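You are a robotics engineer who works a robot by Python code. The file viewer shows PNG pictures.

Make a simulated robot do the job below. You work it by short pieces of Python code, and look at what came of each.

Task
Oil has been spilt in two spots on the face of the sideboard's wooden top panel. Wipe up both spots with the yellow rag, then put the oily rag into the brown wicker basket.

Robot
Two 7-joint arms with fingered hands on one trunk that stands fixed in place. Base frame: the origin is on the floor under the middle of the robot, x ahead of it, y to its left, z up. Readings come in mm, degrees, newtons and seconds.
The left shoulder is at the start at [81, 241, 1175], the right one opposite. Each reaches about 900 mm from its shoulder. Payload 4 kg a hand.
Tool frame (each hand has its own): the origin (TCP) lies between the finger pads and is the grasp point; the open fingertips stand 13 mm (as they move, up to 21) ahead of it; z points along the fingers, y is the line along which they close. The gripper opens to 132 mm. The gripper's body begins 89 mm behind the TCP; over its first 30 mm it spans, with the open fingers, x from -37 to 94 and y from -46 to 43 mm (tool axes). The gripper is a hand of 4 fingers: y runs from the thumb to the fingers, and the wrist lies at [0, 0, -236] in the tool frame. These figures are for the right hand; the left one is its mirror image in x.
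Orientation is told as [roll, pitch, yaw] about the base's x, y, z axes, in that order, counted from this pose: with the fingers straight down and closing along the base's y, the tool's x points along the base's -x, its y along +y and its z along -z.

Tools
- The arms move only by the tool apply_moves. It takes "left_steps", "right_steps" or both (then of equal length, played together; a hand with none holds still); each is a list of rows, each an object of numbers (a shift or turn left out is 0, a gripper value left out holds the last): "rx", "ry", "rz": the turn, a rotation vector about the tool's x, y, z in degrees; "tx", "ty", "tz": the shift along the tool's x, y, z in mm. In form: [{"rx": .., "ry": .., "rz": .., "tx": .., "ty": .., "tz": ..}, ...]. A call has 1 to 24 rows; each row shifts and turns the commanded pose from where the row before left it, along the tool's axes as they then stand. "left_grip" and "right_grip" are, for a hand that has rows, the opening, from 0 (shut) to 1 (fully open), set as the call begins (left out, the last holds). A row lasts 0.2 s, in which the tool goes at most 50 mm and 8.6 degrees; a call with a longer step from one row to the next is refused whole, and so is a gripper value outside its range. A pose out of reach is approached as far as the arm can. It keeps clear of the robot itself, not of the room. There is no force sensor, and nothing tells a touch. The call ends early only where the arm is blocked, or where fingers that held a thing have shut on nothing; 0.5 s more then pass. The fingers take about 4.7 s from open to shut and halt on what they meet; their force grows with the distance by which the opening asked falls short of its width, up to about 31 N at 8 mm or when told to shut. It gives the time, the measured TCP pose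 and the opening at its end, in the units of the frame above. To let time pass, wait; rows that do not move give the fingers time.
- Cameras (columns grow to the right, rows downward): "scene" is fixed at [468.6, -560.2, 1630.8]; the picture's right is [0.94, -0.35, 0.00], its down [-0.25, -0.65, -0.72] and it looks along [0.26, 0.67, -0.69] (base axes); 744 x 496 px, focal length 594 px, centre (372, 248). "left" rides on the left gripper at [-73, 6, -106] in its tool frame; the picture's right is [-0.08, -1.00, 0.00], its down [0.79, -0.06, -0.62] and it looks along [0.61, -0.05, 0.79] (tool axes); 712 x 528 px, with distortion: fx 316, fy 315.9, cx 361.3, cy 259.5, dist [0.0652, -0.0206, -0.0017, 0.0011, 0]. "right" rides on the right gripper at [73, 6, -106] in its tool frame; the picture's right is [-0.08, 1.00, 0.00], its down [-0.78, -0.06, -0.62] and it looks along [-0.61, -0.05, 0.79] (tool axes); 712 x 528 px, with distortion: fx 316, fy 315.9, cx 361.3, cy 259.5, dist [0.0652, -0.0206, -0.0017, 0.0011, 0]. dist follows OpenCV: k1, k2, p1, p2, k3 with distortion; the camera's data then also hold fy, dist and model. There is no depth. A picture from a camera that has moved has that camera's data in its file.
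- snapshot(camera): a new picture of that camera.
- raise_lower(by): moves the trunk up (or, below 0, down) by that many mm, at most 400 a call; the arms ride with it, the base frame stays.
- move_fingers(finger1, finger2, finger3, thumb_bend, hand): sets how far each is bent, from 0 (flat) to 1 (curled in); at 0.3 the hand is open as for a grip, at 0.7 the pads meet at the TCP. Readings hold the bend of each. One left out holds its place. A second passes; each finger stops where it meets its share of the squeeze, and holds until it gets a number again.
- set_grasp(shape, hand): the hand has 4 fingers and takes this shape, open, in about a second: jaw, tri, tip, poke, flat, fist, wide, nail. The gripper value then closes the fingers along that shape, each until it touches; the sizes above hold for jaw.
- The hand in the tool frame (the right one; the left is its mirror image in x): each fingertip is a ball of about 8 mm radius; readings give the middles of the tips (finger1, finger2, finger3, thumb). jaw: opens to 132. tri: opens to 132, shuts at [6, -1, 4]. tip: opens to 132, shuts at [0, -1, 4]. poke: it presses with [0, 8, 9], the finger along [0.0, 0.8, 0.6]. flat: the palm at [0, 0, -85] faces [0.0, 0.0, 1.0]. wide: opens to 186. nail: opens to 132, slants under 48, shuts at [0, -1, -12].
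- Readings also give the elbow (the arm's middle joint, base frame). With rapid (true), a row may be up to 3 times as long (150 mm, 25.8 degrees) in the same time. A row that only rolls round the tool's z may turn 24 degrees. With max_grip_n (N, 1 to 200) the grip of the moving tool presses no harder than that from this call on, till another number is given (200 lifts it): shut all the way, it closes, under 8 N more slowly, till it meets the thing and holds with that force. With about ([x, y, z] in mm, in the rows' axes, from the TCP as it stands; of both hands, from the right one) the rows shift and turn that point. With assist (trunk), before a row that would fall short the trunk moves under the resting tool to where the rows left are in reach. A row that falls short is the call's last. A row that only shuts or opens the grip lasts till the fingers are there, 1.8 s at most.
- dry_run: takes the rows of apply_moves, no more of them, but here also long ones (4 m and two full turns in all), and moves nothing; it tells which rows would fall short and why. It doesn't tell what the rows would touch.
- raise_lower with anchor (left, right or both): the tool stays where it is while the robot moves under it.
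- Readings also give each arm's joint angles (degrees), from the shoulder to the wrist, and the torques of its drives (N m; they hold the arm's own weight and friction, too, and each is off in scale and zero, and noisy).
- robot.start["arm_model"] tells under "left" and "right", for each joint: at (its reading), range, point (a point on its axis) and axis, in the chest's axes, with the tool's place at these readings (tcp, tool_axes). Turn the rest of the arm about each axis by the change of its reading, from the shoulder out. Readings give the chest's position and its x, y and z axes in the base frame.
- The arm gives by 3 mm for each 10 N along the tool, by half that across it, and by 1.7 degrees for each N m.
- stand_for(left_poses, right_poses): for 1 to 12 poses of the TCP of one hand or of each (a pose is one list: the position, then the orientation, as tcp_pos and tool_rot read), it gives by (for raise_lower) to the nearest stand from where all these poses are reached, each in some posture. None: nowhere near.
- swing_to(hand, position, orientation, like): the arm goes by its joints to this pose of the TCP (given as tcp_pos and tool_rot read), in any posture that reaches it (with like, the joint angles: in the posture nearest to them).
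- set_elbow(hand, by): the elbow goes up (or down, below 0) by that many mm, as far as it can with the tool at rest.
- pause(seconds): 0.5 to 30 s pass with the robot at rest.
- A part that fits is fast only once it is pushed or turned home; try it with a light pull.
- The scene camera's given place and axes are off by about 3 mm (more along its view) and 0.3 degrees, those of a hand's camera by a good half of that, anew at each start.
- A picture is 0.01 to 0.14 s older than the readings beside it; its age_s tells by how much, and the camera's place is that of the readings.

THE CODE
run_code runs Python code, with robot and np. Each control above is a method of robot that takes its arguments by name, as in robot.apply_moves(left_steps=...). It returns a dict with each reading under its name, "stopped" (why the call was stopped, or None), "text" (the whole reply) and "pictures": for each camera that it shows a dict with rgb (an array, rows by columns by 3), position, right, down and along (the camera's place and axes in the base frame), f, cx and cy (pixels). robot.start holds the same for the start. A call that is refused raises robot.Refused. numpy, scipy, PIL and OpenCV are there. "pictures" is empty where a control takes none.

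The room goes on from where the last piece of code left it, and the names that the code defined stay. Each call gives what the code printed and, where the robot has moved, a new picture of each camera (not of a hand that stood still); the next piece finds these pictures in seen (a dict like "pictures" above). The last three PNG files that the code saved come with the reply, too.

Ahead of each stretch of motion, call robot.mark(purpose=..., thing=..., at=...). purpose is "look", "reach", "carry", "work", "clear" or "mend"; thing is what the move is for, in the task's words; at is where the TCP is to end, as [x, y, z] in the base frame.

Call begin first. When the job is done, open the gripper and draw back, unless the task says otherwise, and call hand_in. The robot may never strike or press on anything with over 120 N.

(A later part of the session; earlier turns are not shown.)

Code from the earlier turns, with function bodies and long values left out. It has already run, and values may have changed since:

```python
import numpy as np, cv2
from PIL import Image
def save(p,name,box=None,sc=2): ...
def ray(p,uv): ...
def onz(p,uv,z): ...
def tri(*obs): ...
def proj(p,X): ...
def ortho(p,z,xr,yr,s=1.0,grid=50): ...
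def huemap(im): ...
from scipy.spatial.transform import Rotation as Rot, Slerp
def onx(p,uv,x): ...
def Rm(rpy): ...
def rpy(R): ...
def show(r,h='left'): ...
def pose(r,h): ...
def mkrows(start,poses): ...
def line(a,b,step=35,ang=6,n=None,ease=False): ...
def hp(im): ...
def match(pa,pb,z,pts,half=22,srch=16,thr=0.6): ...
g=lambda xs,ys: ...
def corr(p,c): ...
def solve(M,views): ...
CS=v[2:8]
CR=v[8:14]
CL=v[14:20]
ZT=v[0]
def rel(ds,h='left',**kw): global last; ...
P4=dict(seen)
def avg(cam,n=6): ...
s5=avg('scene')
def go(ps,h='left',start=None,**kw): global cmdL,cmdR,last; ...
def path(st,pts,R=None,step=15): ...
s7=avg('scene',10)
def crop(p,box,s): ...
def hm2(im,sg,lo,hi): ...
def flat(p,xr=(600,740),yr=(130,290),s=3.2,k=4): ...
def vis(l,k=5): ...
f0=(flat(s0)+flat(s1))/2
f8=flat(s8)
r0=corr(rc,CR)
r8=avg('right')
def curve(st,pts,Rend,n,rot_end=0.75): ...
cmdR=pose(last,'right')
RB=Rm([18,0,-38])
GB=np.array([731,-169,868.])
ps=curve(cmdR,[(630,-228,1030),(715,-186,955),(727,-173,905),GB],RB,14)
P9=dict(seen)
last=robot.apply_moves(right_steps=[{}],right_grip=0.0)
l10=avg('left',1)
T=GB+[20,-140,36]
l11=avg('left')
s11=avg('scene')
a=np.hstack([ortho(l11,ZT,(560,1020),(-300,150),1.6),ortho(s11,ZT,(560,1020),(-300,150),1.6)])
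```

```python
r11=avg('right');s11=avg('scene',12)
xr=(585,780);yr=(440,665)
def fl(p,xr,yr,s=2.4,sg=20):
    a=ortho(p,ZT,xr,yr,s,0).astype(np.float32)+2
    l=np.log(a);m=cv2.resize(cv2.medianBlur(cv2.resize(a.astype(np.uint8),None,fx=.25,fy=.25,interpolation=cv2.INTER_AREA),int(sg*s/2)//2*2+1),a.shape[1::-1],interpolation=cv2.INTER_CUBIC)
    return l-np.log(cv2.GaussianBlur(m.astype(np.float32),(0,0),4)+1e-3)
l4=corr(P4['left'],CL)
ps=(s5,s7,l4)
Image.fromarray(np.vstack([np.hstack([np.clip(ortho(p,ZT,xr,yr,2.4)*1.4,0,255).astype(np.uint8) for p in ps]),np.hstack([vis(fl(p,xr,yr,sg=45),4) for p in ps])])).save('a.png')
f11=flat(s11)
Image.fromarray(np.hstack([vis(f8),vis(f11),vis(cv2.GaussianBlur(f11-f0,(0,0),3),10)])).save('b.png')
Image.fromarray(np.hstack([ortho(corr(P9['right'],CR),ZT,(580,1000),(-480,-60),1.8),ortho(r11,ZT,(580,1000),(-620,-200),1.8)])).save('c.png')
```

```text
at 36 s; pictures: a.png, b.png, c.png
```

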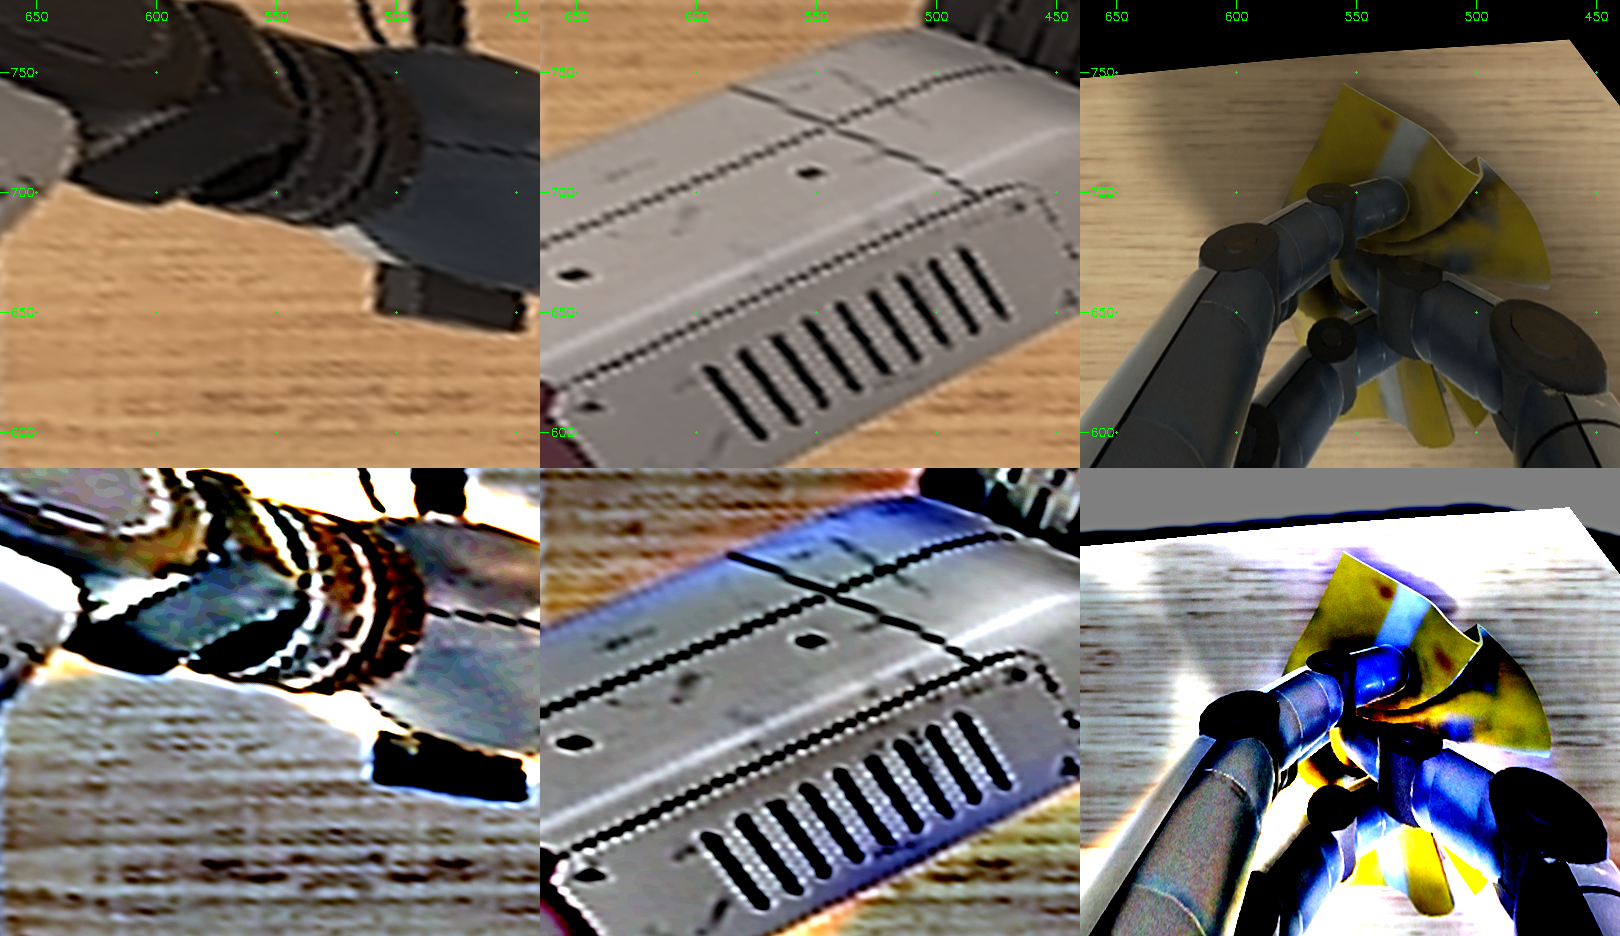

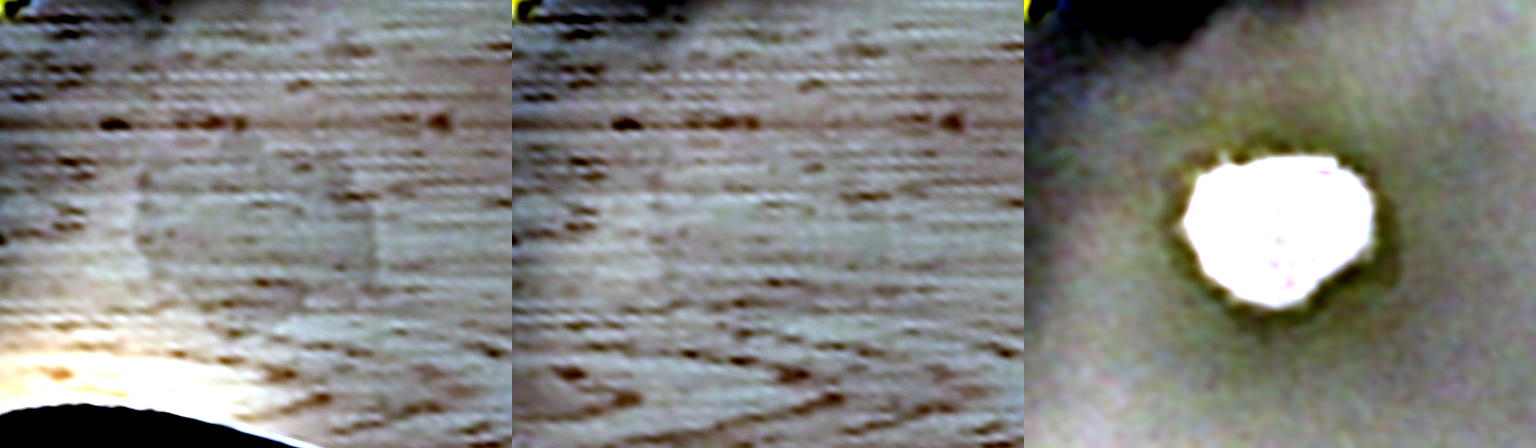

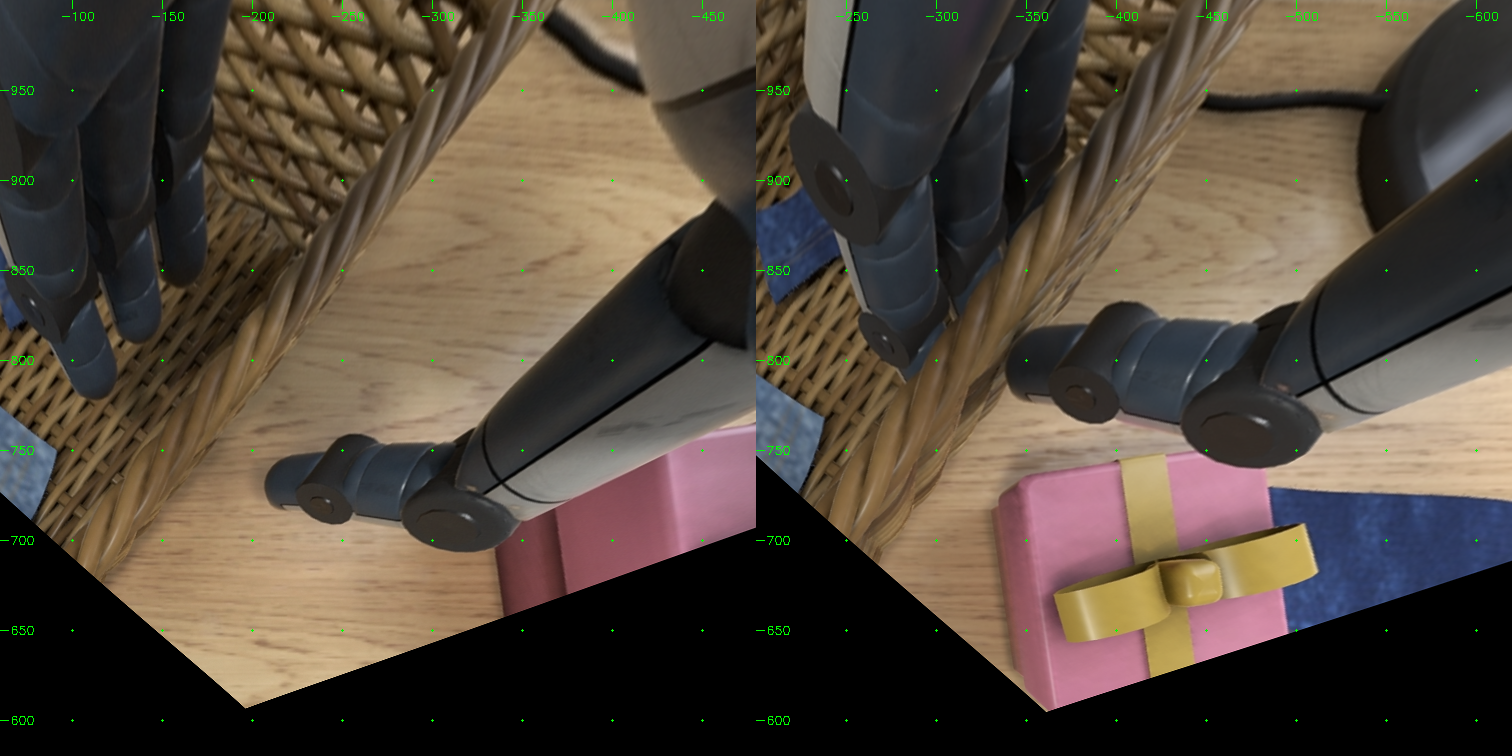

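```python
xr=(570,860);yr=(380,680)
s4=corr(P4['scene'],CS)
ims=[ortho(p,ZT,xr,yr,1.3) for p in (s4,s5,s11,l11)]
a=np.hstack(ims)
ims=[ortho(p,ZT,xr,yr,1.3,0) for p in (s4,s5,s11,l11)]
Image.fromarray(np.vstack([a,huemap(np.hstack(ims))])).save('a.png')
a=crop(l4,(200,0,620,380),2);a=np.clip(a*1.6,0,255).astype(np.uint8)
Image.fromarray(np.hstack([a,huemap(a)])).save('b.png')
```

```text
at 36 s; pictures: a.png, b.png
```

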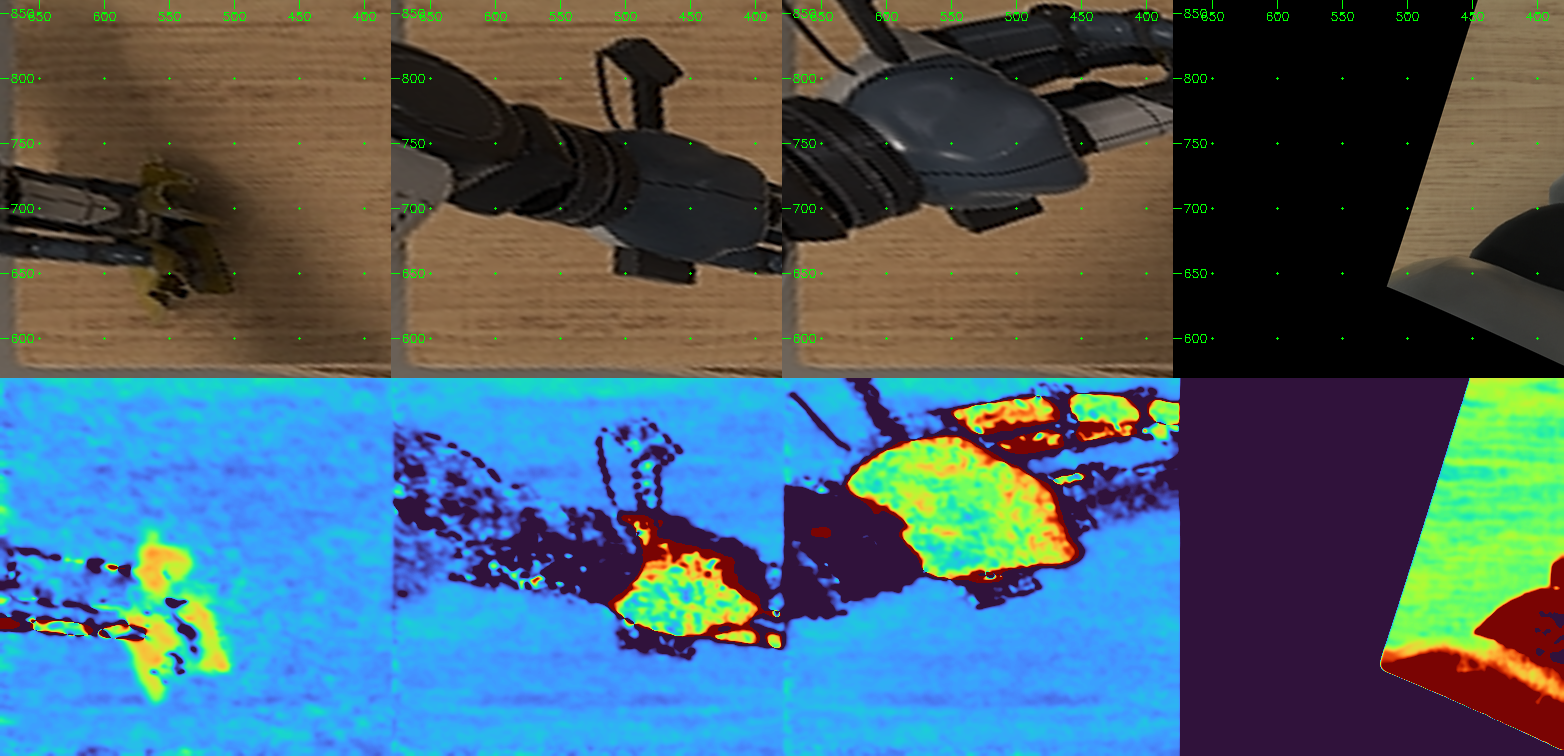

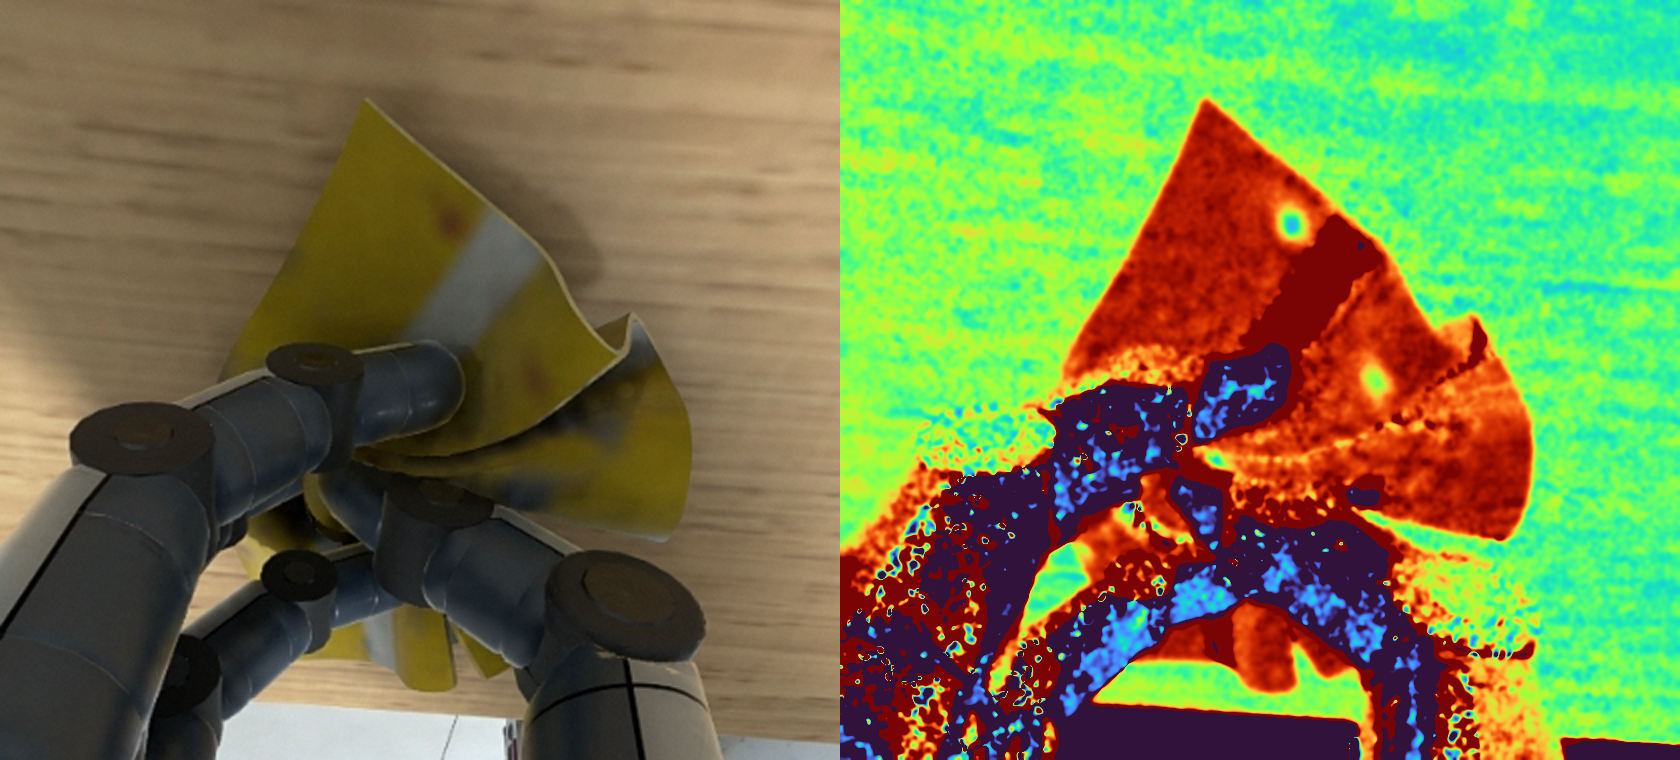

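```python
T=GB+[3,48,14]
robot.mark(purpose='carry',thing='brown wicker basket',at=T.tolist())
ps=curve(cmdR,[GB+[12,-80,32],GB+[5,-10,18],T],RB,12)
go(ps,'right')
r12=avg('right');s12=avg('scene')
a=np.hstack([ortho(r12,ZT,(560,1020),(-300,150),1.6),ortho(s12,ZT,(560,1020),(-300,150),1.6)])
Image.fromarray(np.vstack([a,huemap(a)])).save('c.png')
```

```text
None
  38.5
  ('tcp_pos', [735.0, -119.8, 878.0])
  ('tool_rot', [17.9, 0.2, -38.0])
  ('opening', 4.7)
  ('joint angles', [120.2, 22.8, 59.3, 69.4, -62.5, -55.5, -14.7])
  ('joint torques', [27.02, -0.48, 6.16, -3.18, 0.15, 0.84, -0.34])
  ('elbow', [436.2, -351.8, 1186.7])
[[22.8, 7.2, 4.7], [0.2, 7.2, 5.3], [-22.7, 6.4, 5.0], [0.0, -11.9, 3.0]] [96.3, 0.1, 1120.5]
at 38 s; pictures: scene, right, c.png
```

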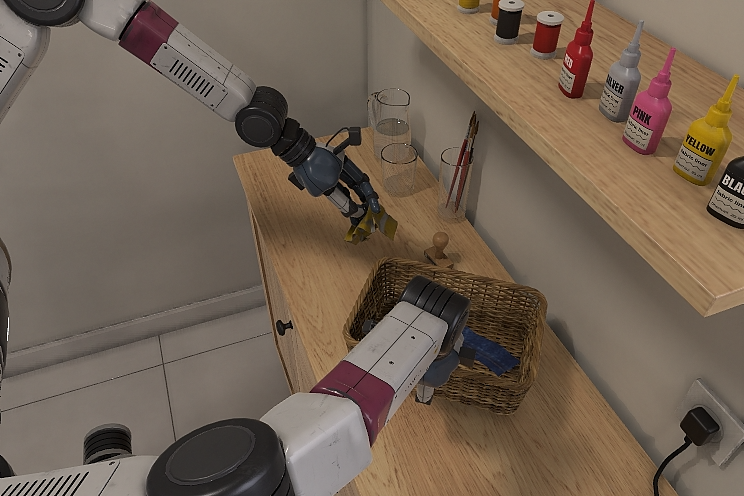

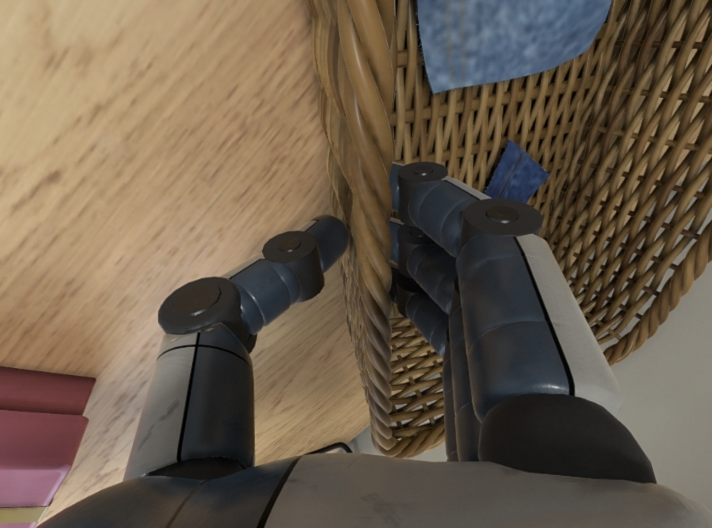

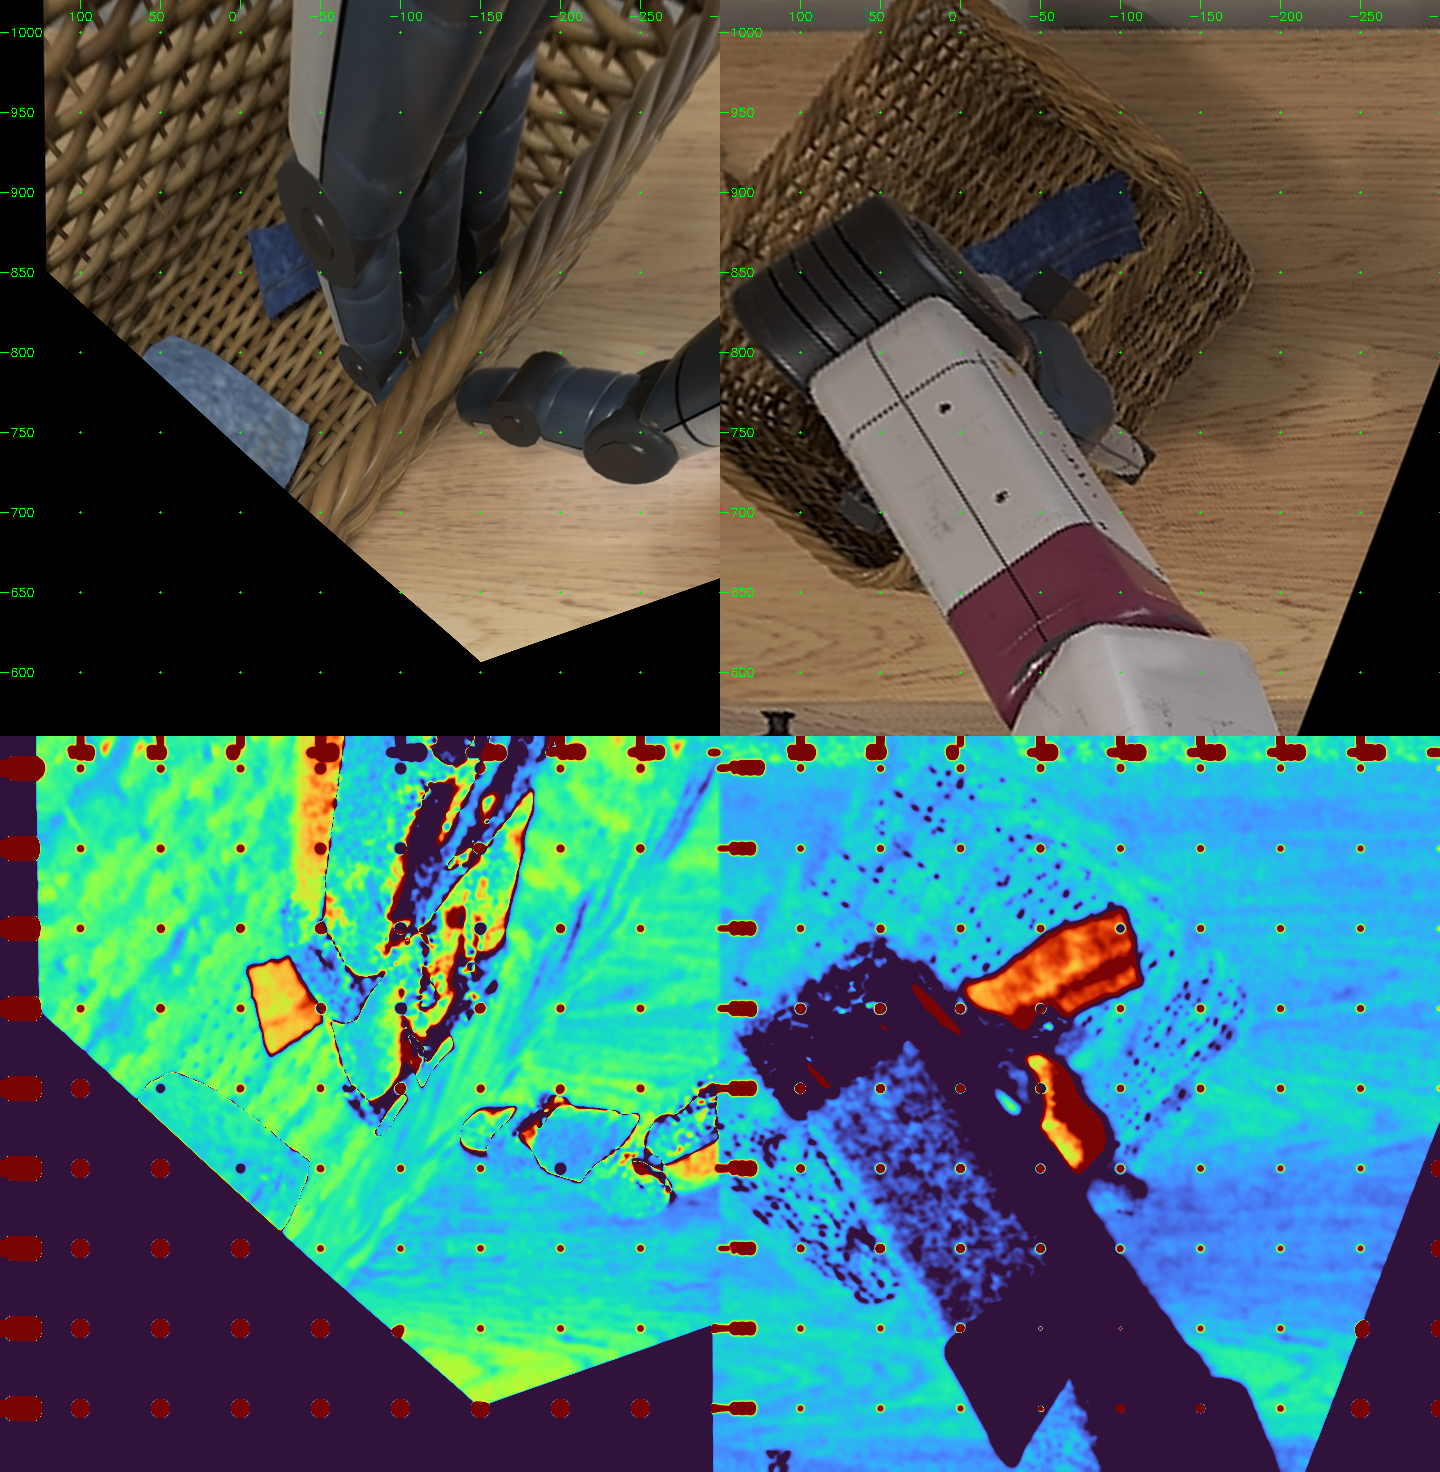

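```python
robot.mark(purpose='carry',thing='brown wicker basket',at=GB.tolist())
go([(GB+d,RB) for d in ([2,40,13],[1,24,11],[0,10,8],[-1,3,4],[-1,1,0.5])],'right')
robot.mark(purpose='clear',thing='brown wicker basket',at=[715,-190,955])
last=robot.apply_moves(right_steps=[{}],right_grip=0.4);show(last,'right')
RG=Rm([0,0,8]);GG=np.array([679,-378,819.])
robot.mark(purpose='reach',thing='gift box',at=[679,-378,925])
ps=[(GB+[-3,-3,20],RB),(GB+[-7,-7,52],RB)]
ps+=curve(ps[-1],[(715,-195,955),(695,-290,968),(681,-365,950),(679,-378,925)],RG,12,0.95)
go(ps,'right',right_grip=1.0)
```

```text
None
  39.9
  ('tcp_pos', [729.3, -167.9, 866.5])
  ('tool_rot', [17.9, 0.0, -37.8])
  ('opening', 3.8)
  ('joint angles', [120.4, 28.5, 57.5, 72.2, -62.5, -54.2, -18.7])
  ('joint torques', [26.85, -0.14, 6.23, -3.54, 0.16, 0.73, -0.16])
  ('elbow', [423.8, -382.5, 1182.8])
[[23.1, 6.7, 4.1], [0.2, 7.2, 5.3], [-23.0, 6.4, 4.8], [0.6, -12.0, 3.2]] [96.3, 0.3, 1120.5]
None
  41.5
  ('tcp_pos', [729.0, -167.3, 867.8])
  ('tool_rot', [18.0, 0.1, -37.9])
  ('opening', 52.2)
  ('joint angles', [120.4, 28.5, 57.6, 72.2, -62.4, -54.3, -18.7])
  ('joint torques', [24.79, -0.46, 6.07, -3.27, 0.1, 0.56, -0.28])
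  ('elbow', [421.8, -383.4, 1182.3])
None
  44.8
  ('tcp_pos', [678.9, -377.7, 925.2])
  ('tool_rot', [-0.1, 0.1, 8.2])
  ('opening', 131.8)
  ('joint angles', [127.2, 42.7, 57.6, 68.2, -68.6, -81.0, -79.0])
  ('joint torques', [22.46, -3.87, 5.64, -3.01, 0.08, 0.28, -0.24])
  ('elbow', [373.4, -454.8, 1198.2])
[[23.3, 74.3, 4.9], [0.4, 74.4, 5.0], [-23.0, 75.2, 4.4], [-0.3, -76.1, 4.0]] [98.0, -0.0, 1119.6]
at 45 s; pictures: scene, right
```

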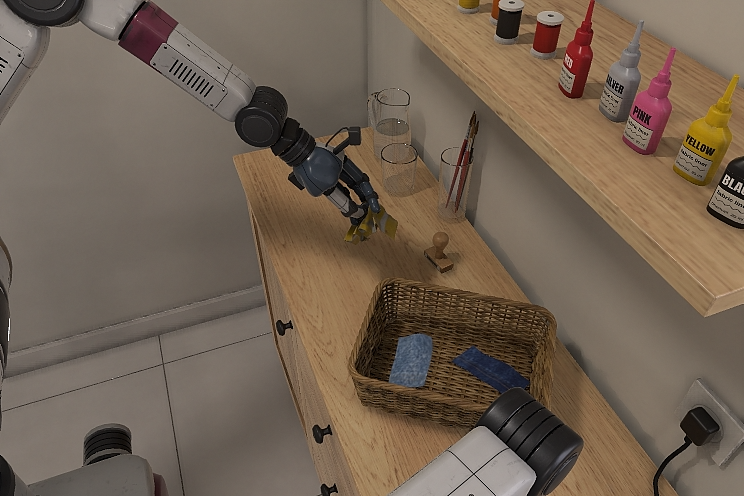

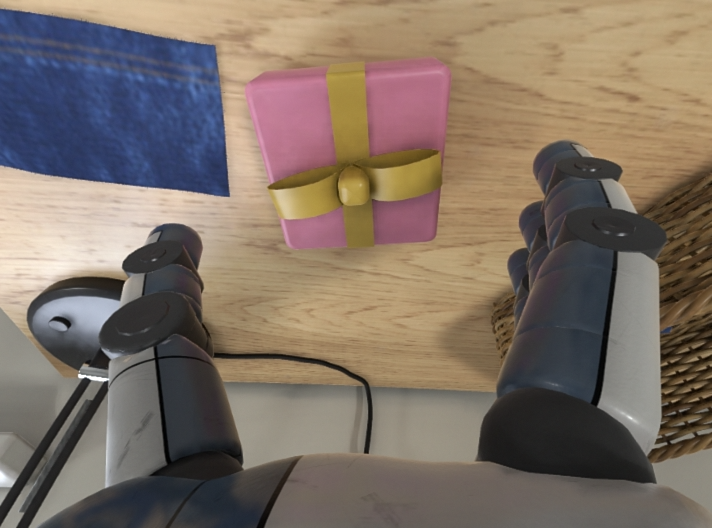

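```python
r13=avg('right');s13=avg('scene')
Image.fromarray(np.hstack([ortho(p,858,(600,760),(-460,-300),3.2,grid=20) for p in (r13,r11,r8)])).save('a.png')
a=ortho(r13,ZT,(570,1010),(-760,-200),1.4,0)
Image.fromarray(np.hstack([ortho(r13,ZT,(570,1010),(-760,-200),1.4),huemap(a)])).save('b.png')
print(tri((r13,(92,372)),(r0,(62,343))))
```

```text
(array([ 926.9, -637.6,  833.8]), [1.6, 1.6])
at 45 s; pictures: a.png, b.png
```

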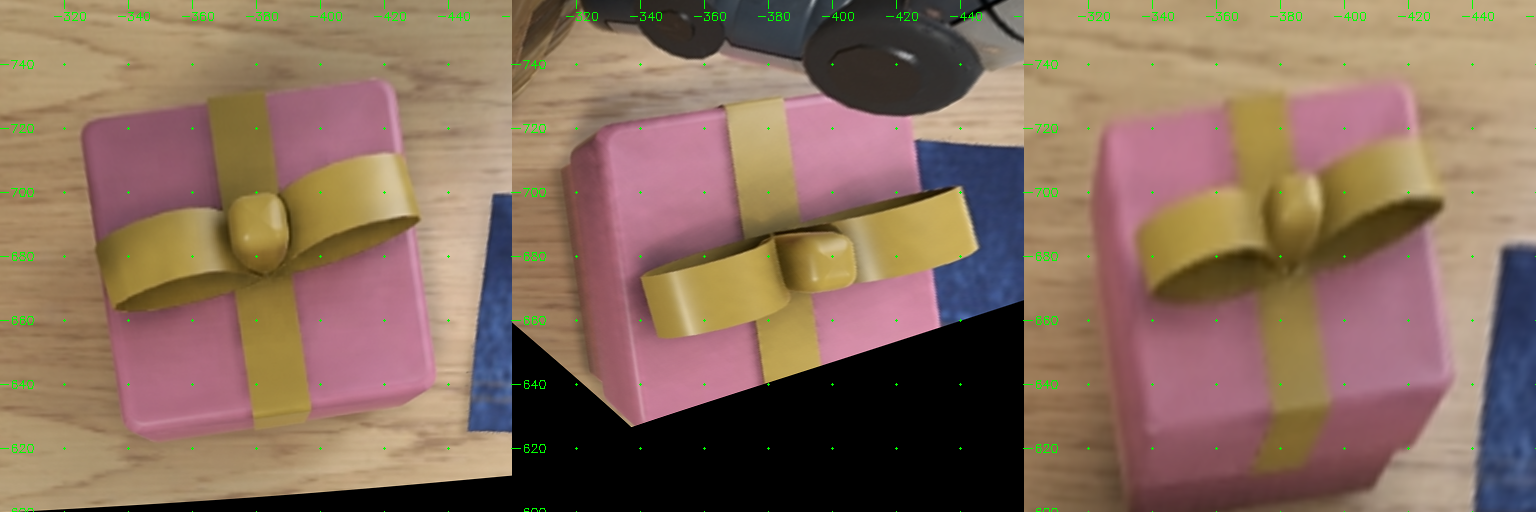

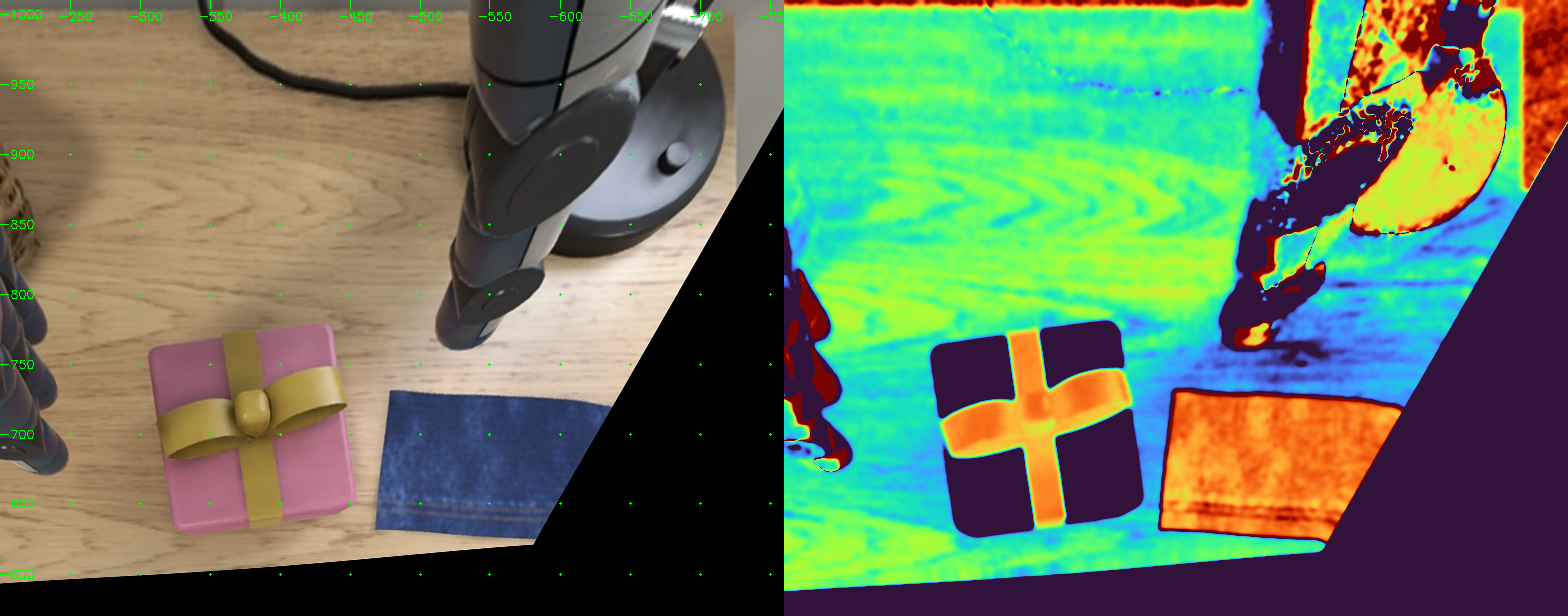

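```python
GG=np.array([680,-379.5,820.]);RG=Rm([0,0,8.4])
robot.mark(purpose='reach',thing='gift box',at=GG.tolist())
ok=go(line(cmdR,(GG,RG),n=6,ease=True),'right')
if ok:
    last=robot.apply_moves(right_steps=[{}],right_grip=0.5,max_grip_n=12);show(last,'right');print(last['right_fingertips'])
    if 78<last['right_opening']<104:
        robot.mark(purpose='carry',thing='gift box',at=(GG+[45,0,35]).tolist())
        go([(GG+d,RG) for d in ([0,0,5],[2,0,14],[10,0,24],[24,0,31],[38,0,34],[45,0,35])],'right')
```

```text
None
  46.7
  ('tcp_pos', [681.9, -379.9, 823.2])
  ('tool_rot', [-0.1, 0.0, 8.2])
  ('opening', 131.7)
  ('joint angles', [117.4, 41.9, 56.0, 67.1, -70.7, -70.5, -79.1])
  ('joint torques', [17.05, -1.37, 3.89, -1.69, 0.13, 0.53, -0.23])
  ('elbow', [386.6, -453.6, 1152.3])
[[23.3, 74.3, 4.9], [-0.3, 76.0, 3.7], [-23.0, 75.2, 4.4], [0.1, -77.0, 3.1]] [97.0, -0.9, 1118.7]
None
  48.2
  ('tcp_pos', [682.1, -379.6, 823.0])
  ('tool_rot', [0.0, -0.2, 8.3])
  ('opening', 118.2)
  ('joint angles', [117.4, 42.0, 56.0, 67.2, -70.7, -70.4, -79.2])
  ('joint torques', [16.64, -1.23, 3.92, -2.28, 0.06, 0.31, -0.21])
  ('elbow', [386.6, -453.6, 1152.3])
[[23.0, 55.0, 6.1], [-0.2, 71.9, 5.2], [-22.6, 53.0, 5.6], [-0.8, -70.8, 5.6]]
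at 48 s; pictures: scene, right
```

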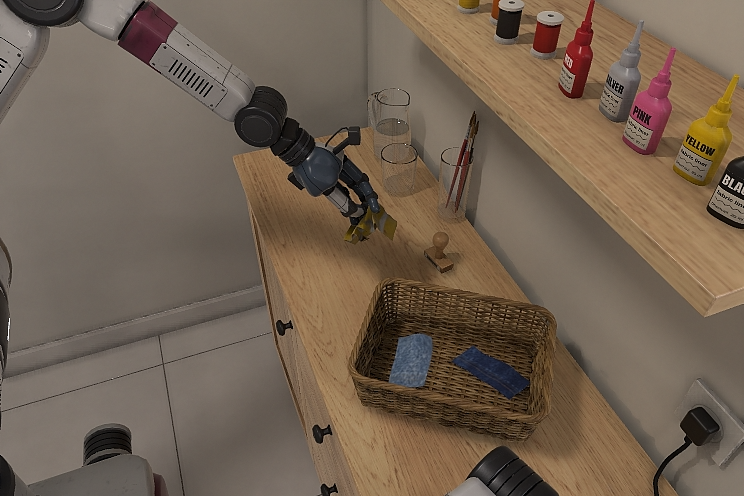

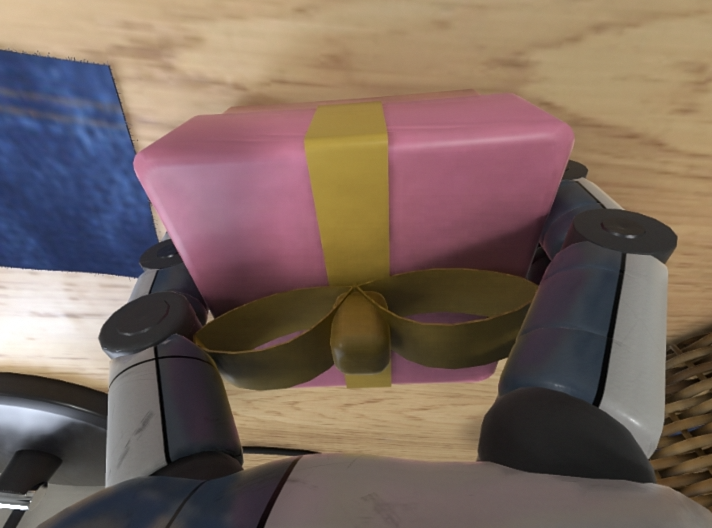

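```python
GG=np.array([680,-379.5,850.])
robot.mark(purpose='mend',thing='gift box',at=GG.tolist())
last=robot.apply_moves(right_steps=[{}],right_grip=1.0);print(last['right_fingertips'])
ok=go(line(cmdR,(GG,RG),n=3,ease=True),'right')
if ok:
    last=robot.apply_moves(right_steps=[{}],right_grip=0.55,max_grip_n=10);show(last,'right');print(last['right_fingertips'])
```

```text
[[23.3, 74.5, 5.0], [-0.2, 75.1, 5.5], [-23.1, 74.5, 5.2], [0.1, -80.0, 2.5]]
None
  50.9
  ('tcp_pos', [681.1, -380.4, 849.1])
  ('tool_rot', [-0.1, -0.1, 8.3])
  ('opening', 131.7)
  ('joint angles', [120.6, 42.3, 55.6, 68.2, -69.9, -72.9, -78.8])
  ('joint torques', [22.82, -2.59, 5.73, -3.22, 0.13, 0.14, -0.35])
  ('elbow', [384.0, -455.7, 1167.8])
[[23.3, 74.5, 5.0], [0.6, 73.3, 6.3], [-23.1, 74.5, 5.2], [-0.3, -76.5, 3.7]] [98.1, 0.8, 1118.2]
None
  52.7
  ('tcp_pos', [680.5, -379.8, 849.7])
  ('tool_rot', [-0.1, -0.1, 8.3])
  ('opening', 90.9)
  ('joint angles', [120.6, 42.2, 55.6, 68.2, -69.9, -72.9, -78.8])
  ('joint torques', [22.61, -1.51, 5.95, -3.0, 0.06, 0.26, -0.31])
  ('elbow', [383.1, -452.5, 1171.6])
[[23.6, 51.9, 5.2], [0.3, 50.7, 4.7], [-23.0, 50.9, 4.9], [0.1, -61.4, 4.4]]
at 53 s; pictures: scene, right
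```

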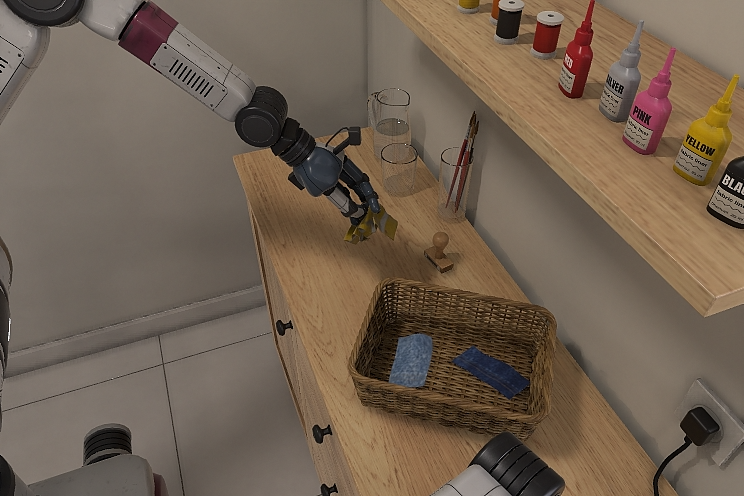

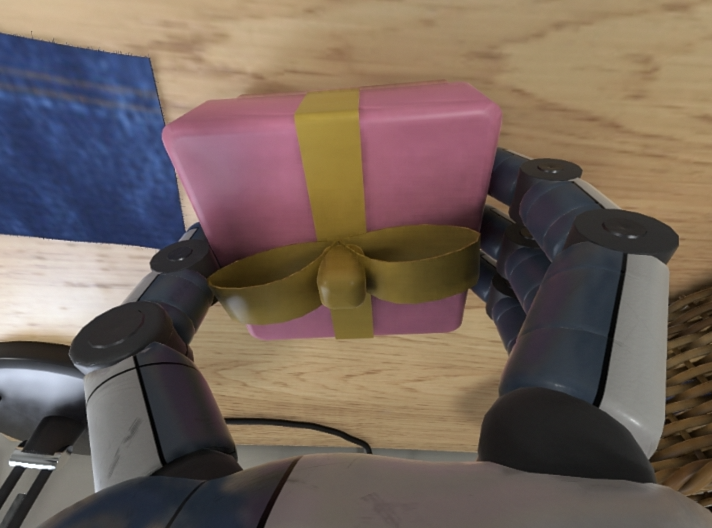

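```python
T=GG+[62,4,1.5]
robot.mark(purpose='carry',thing='gift box',at=T.tolist())
go(line(cmdR,(T,RG),n=6,ease=True),'right')
r14=avg('right')
Image.fromarray(np.hstack([ortho(r14,ZT,(600,800),(-500,-260),3),huemap(ortho(r14,ZT,(600,800),(-500,-260),3,0))])).save('b.png')
```

```text
None
  54.3
  ('tcp_pos', [744.7, -376.1, 850.4])
  ('tool_rot', [0.0, 0.2, 8.3])
  ('opening', 90.2)
  ('joint angles', [112.8, 28.4, 58.1, 39.4, -63.4, -78.2, -92.0])
  ('joint torques', [26.74, -0.48, 4.07, -3.42, 0.04, 0.31, -0.18])
  ('elbow', [430.8, -382.2, 1138.6])
[[23.6, 51.9, 5.2], [0.1, 52.3, 4.5], [-23.0, 50.9, 4.9], [0.1, -61.4, 4.4]] [98.3, 0.8, 1118.2]
at 55 s; pictures: scene, right, b.png
```

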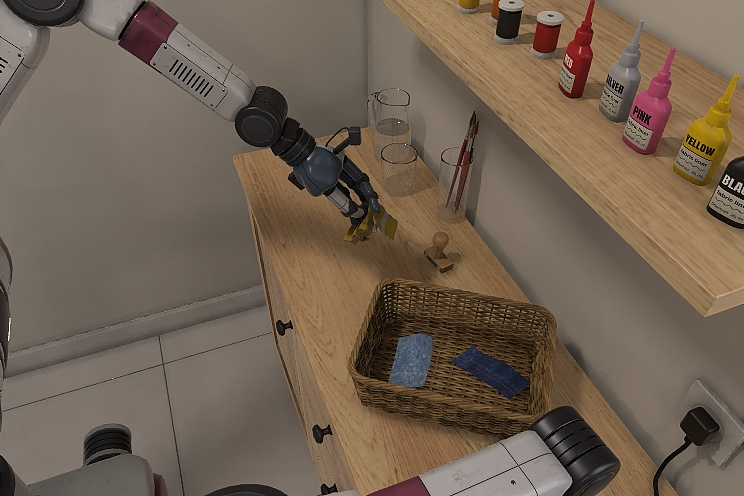

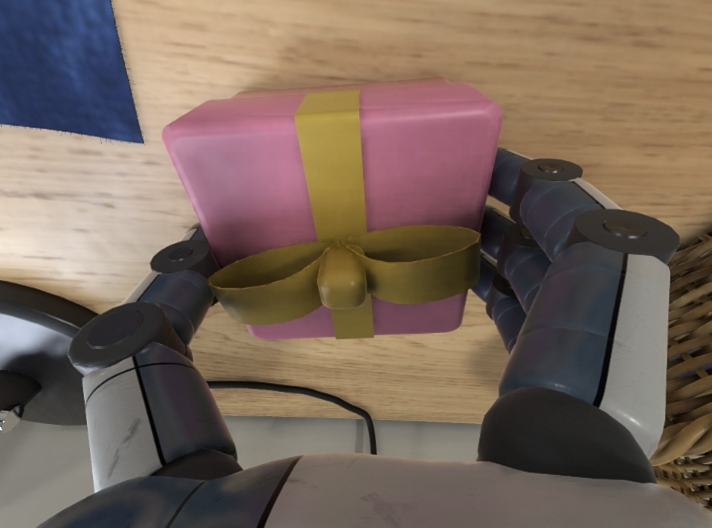

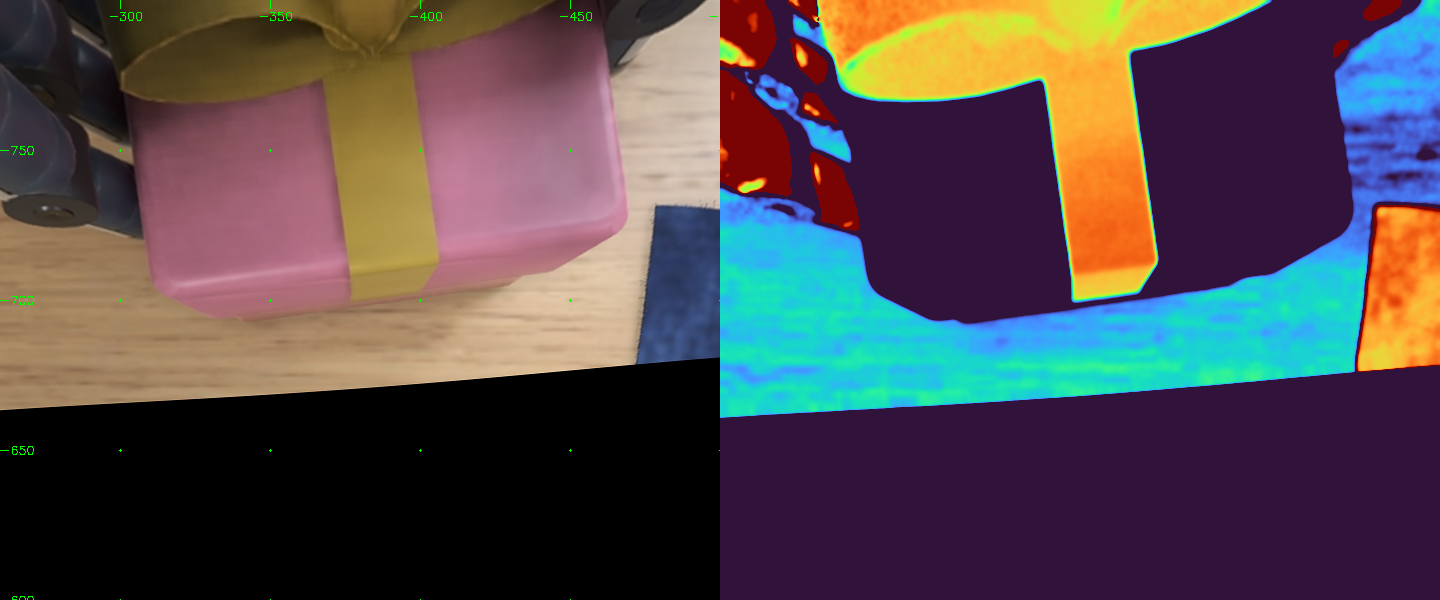

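```python
robot.mark(purpose='carry',thing='gift box',at=(GG+[0,4,0]).tolist())
go(line(cmdR,(GG+[32,4,1],RG),n=3),'right')
r15=corr(last['pictures']['right'],CR) if 'right' in last['pictures'] else avg('right',1)
Image.fromarray(np.hstack([ortho(r15,ZT,(600,800),(-500,-260),3),huemap(ortho(r15,ZT,(600,800),(-500,-260),3,0))])).save('b.png')
f=cv2.GaussianBlur(ortho(r15,ZT,(646,660),(-425,-340),2,0).astype(np.float32),(0,0),3)
h=(f[...,1]-f[...,2])/(f[...,0]-f[...,2]+1e-3);print('hue',h.min(),h.max())
if h.max()<0.67:
    go(line(cmdR,(GG+[0,4,0],RG),n=3),'right')
    robot.mark(purpose='clear',thing='gift box',at=[670,-378,930])
    last=robot.apply_moves(right_steps=[{}],right_grip=1.0)
    go([(GG+d,RG) for d in ([0,2,10],[0,0,32],[-3,0,58],[-10,0,80])],'right')
```

```text
None
  55.6
  ('tcp_pos', [713.2, -375.4, 848.9])
  ('tool_rot', [-0.1, 0.0, 8.2])
  ('opening', 90.2)
  ('joint angles', [116.5, 36.3, 58.1, 55.9, -67.9, -75.1, -84.1])
  ('joint torques', [23.97, -1.96, 5.58, -3.18, 0.13, 0.15, -0.31])
  ('elbow', [406.3, -425.0, 1156.0])
[[23.6, 51.9, 5.2], [0.1, 52.3, 4.5], [-23.0, 50.9, 4.9], [0.1, -61.4, 4.4]] [97.9, 0.8, 1118.7]
hue 0.4798927 0.5689494
None
  56.8
  ('tcp_pos', [680.5, -375.7, 850.2])
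  ('tool_rot', [-0.1, -0.1, 8.4])
  ('opening', 90.2)
  ('joint angles', [120.7, 42.3, 55.6, 69.0, -70.2, -72.6, -78.1])
  ('joint torques', [22.28, -2.22, 5.33, -3.21, 0.18, 0.08, -0.42])
  ('elbow', [383.1, -454.6, 1172.1])
[[23.6, 51.9, 5.2], [0.1, 52.3, 4.5], [-23.0, 50.9, 4.9], [0.1, -61.4, 4.4]] [97.7, 0.8, 1118.7]
None
  59.7
  ('tcp_pos', [671.3, -377.3, 929.7])
  ('tool_rot', [-0.1, 0.1, 8.4])
  ('opening', 131.4)
  ('joint angles', [128.6, 43.8, 57.2, 70.8, -68.8, -81.2, -77.8])
  ('joint torques', [22.22, -4.21, 5.63, -3.04, 0.1, 0.15, -0.32])
  ('elbow', [366.7, -458.4, 1206.3])
[[23.0, 74.0, 4.1], [-0.2, 74.3, 5.3], [-23.0, 74.7, 4.5], [-0.6, -75.8, 2.3]] [98.0, 0.8, 1118.6]
at 60 s; pictures: scene, right, b.png
```

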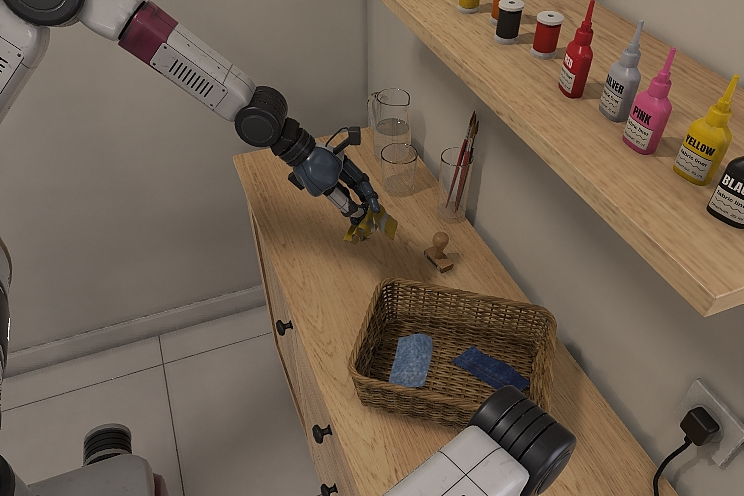

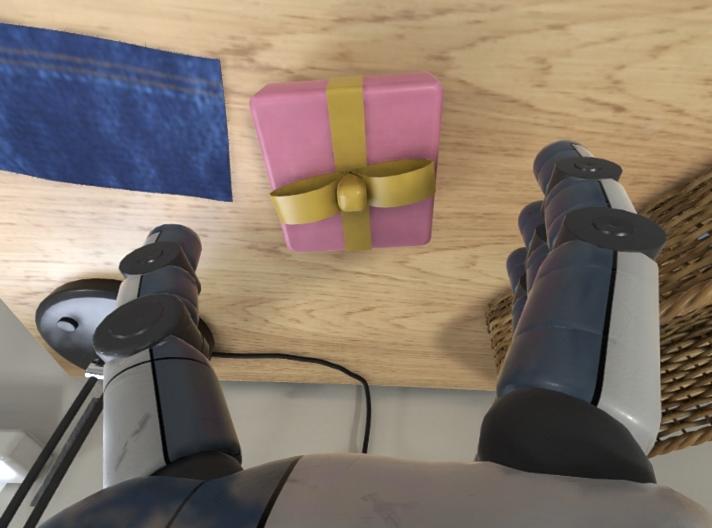

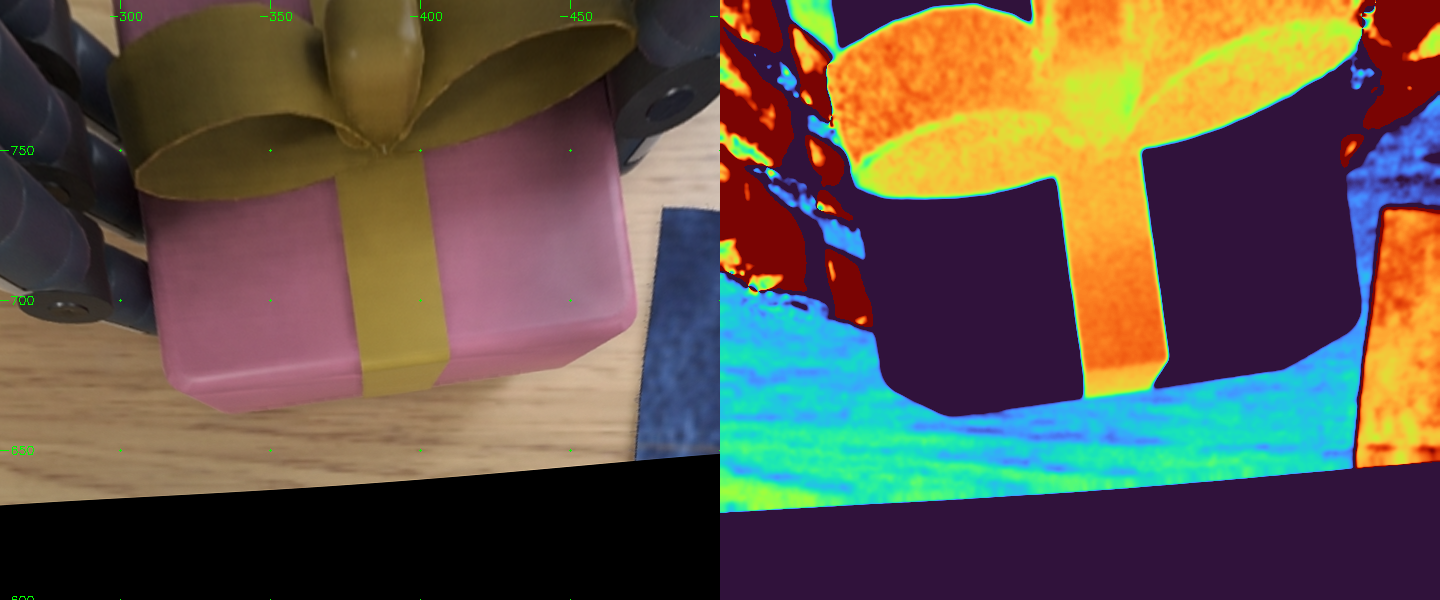

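```python
r16=avg('right')
cmdL=pose(last,'left')
T=cmdL[0]+[40,-25,5]
robot.mark(purpose='look',thing='second oil spot',at=T.tolist())
go(line(cmdL,(T,cmdL[1]),n=3,ease=True))
s17=avg('scene',10);l17=avg('left')
xr=(570,1010);yr=(100,680)
a=np.hstack([ortho(s17,ZT,xr,yr,1.3),ortho(l17,ZT,xr,yr,1.3)]);b=np.hstack([ortho(s17,ZT,xr,yr,1.3,0),ortho(l17,ZT,xr,yr,1.3,0)])
Image.fromarray(np.vstack([a,huemap(b)])).save('a.png')
a=np.clip(crop(s5,(340,80,480,230),6)*1.3,0,255).astype(np.uint8)
Image.fromarray(np.hstack([a,hm2(a,6,0.4,0.85)])).save('b.png')
```

```text
None
  61.0
  ('tcp_pos', [778.3, 140.5, 978.0])
  ('tool_rot', [-0.4, -42.1, -24.9])
  ('opening', 0.1)
  ('joint angles', [147.7, 13.3, 21.4, 86.9, -28.9, -11.7, 88.2])
  ('joint torques', [18.04, -1.41, 3.39, -4.68, 0.11, 0.84, 0.08])
  ('elbow', [384.1, 308.0, 1320.5])
[[-23.2, -14.9, -3.0], [0.9, 16.9, 11.1], [23.3, -15.3, -3.0], [-0.4, 4.5, -2.4]] [97.8, 0.9, 1118.7]
at 61 s; pictures: scene, left, a.png, b.png
```

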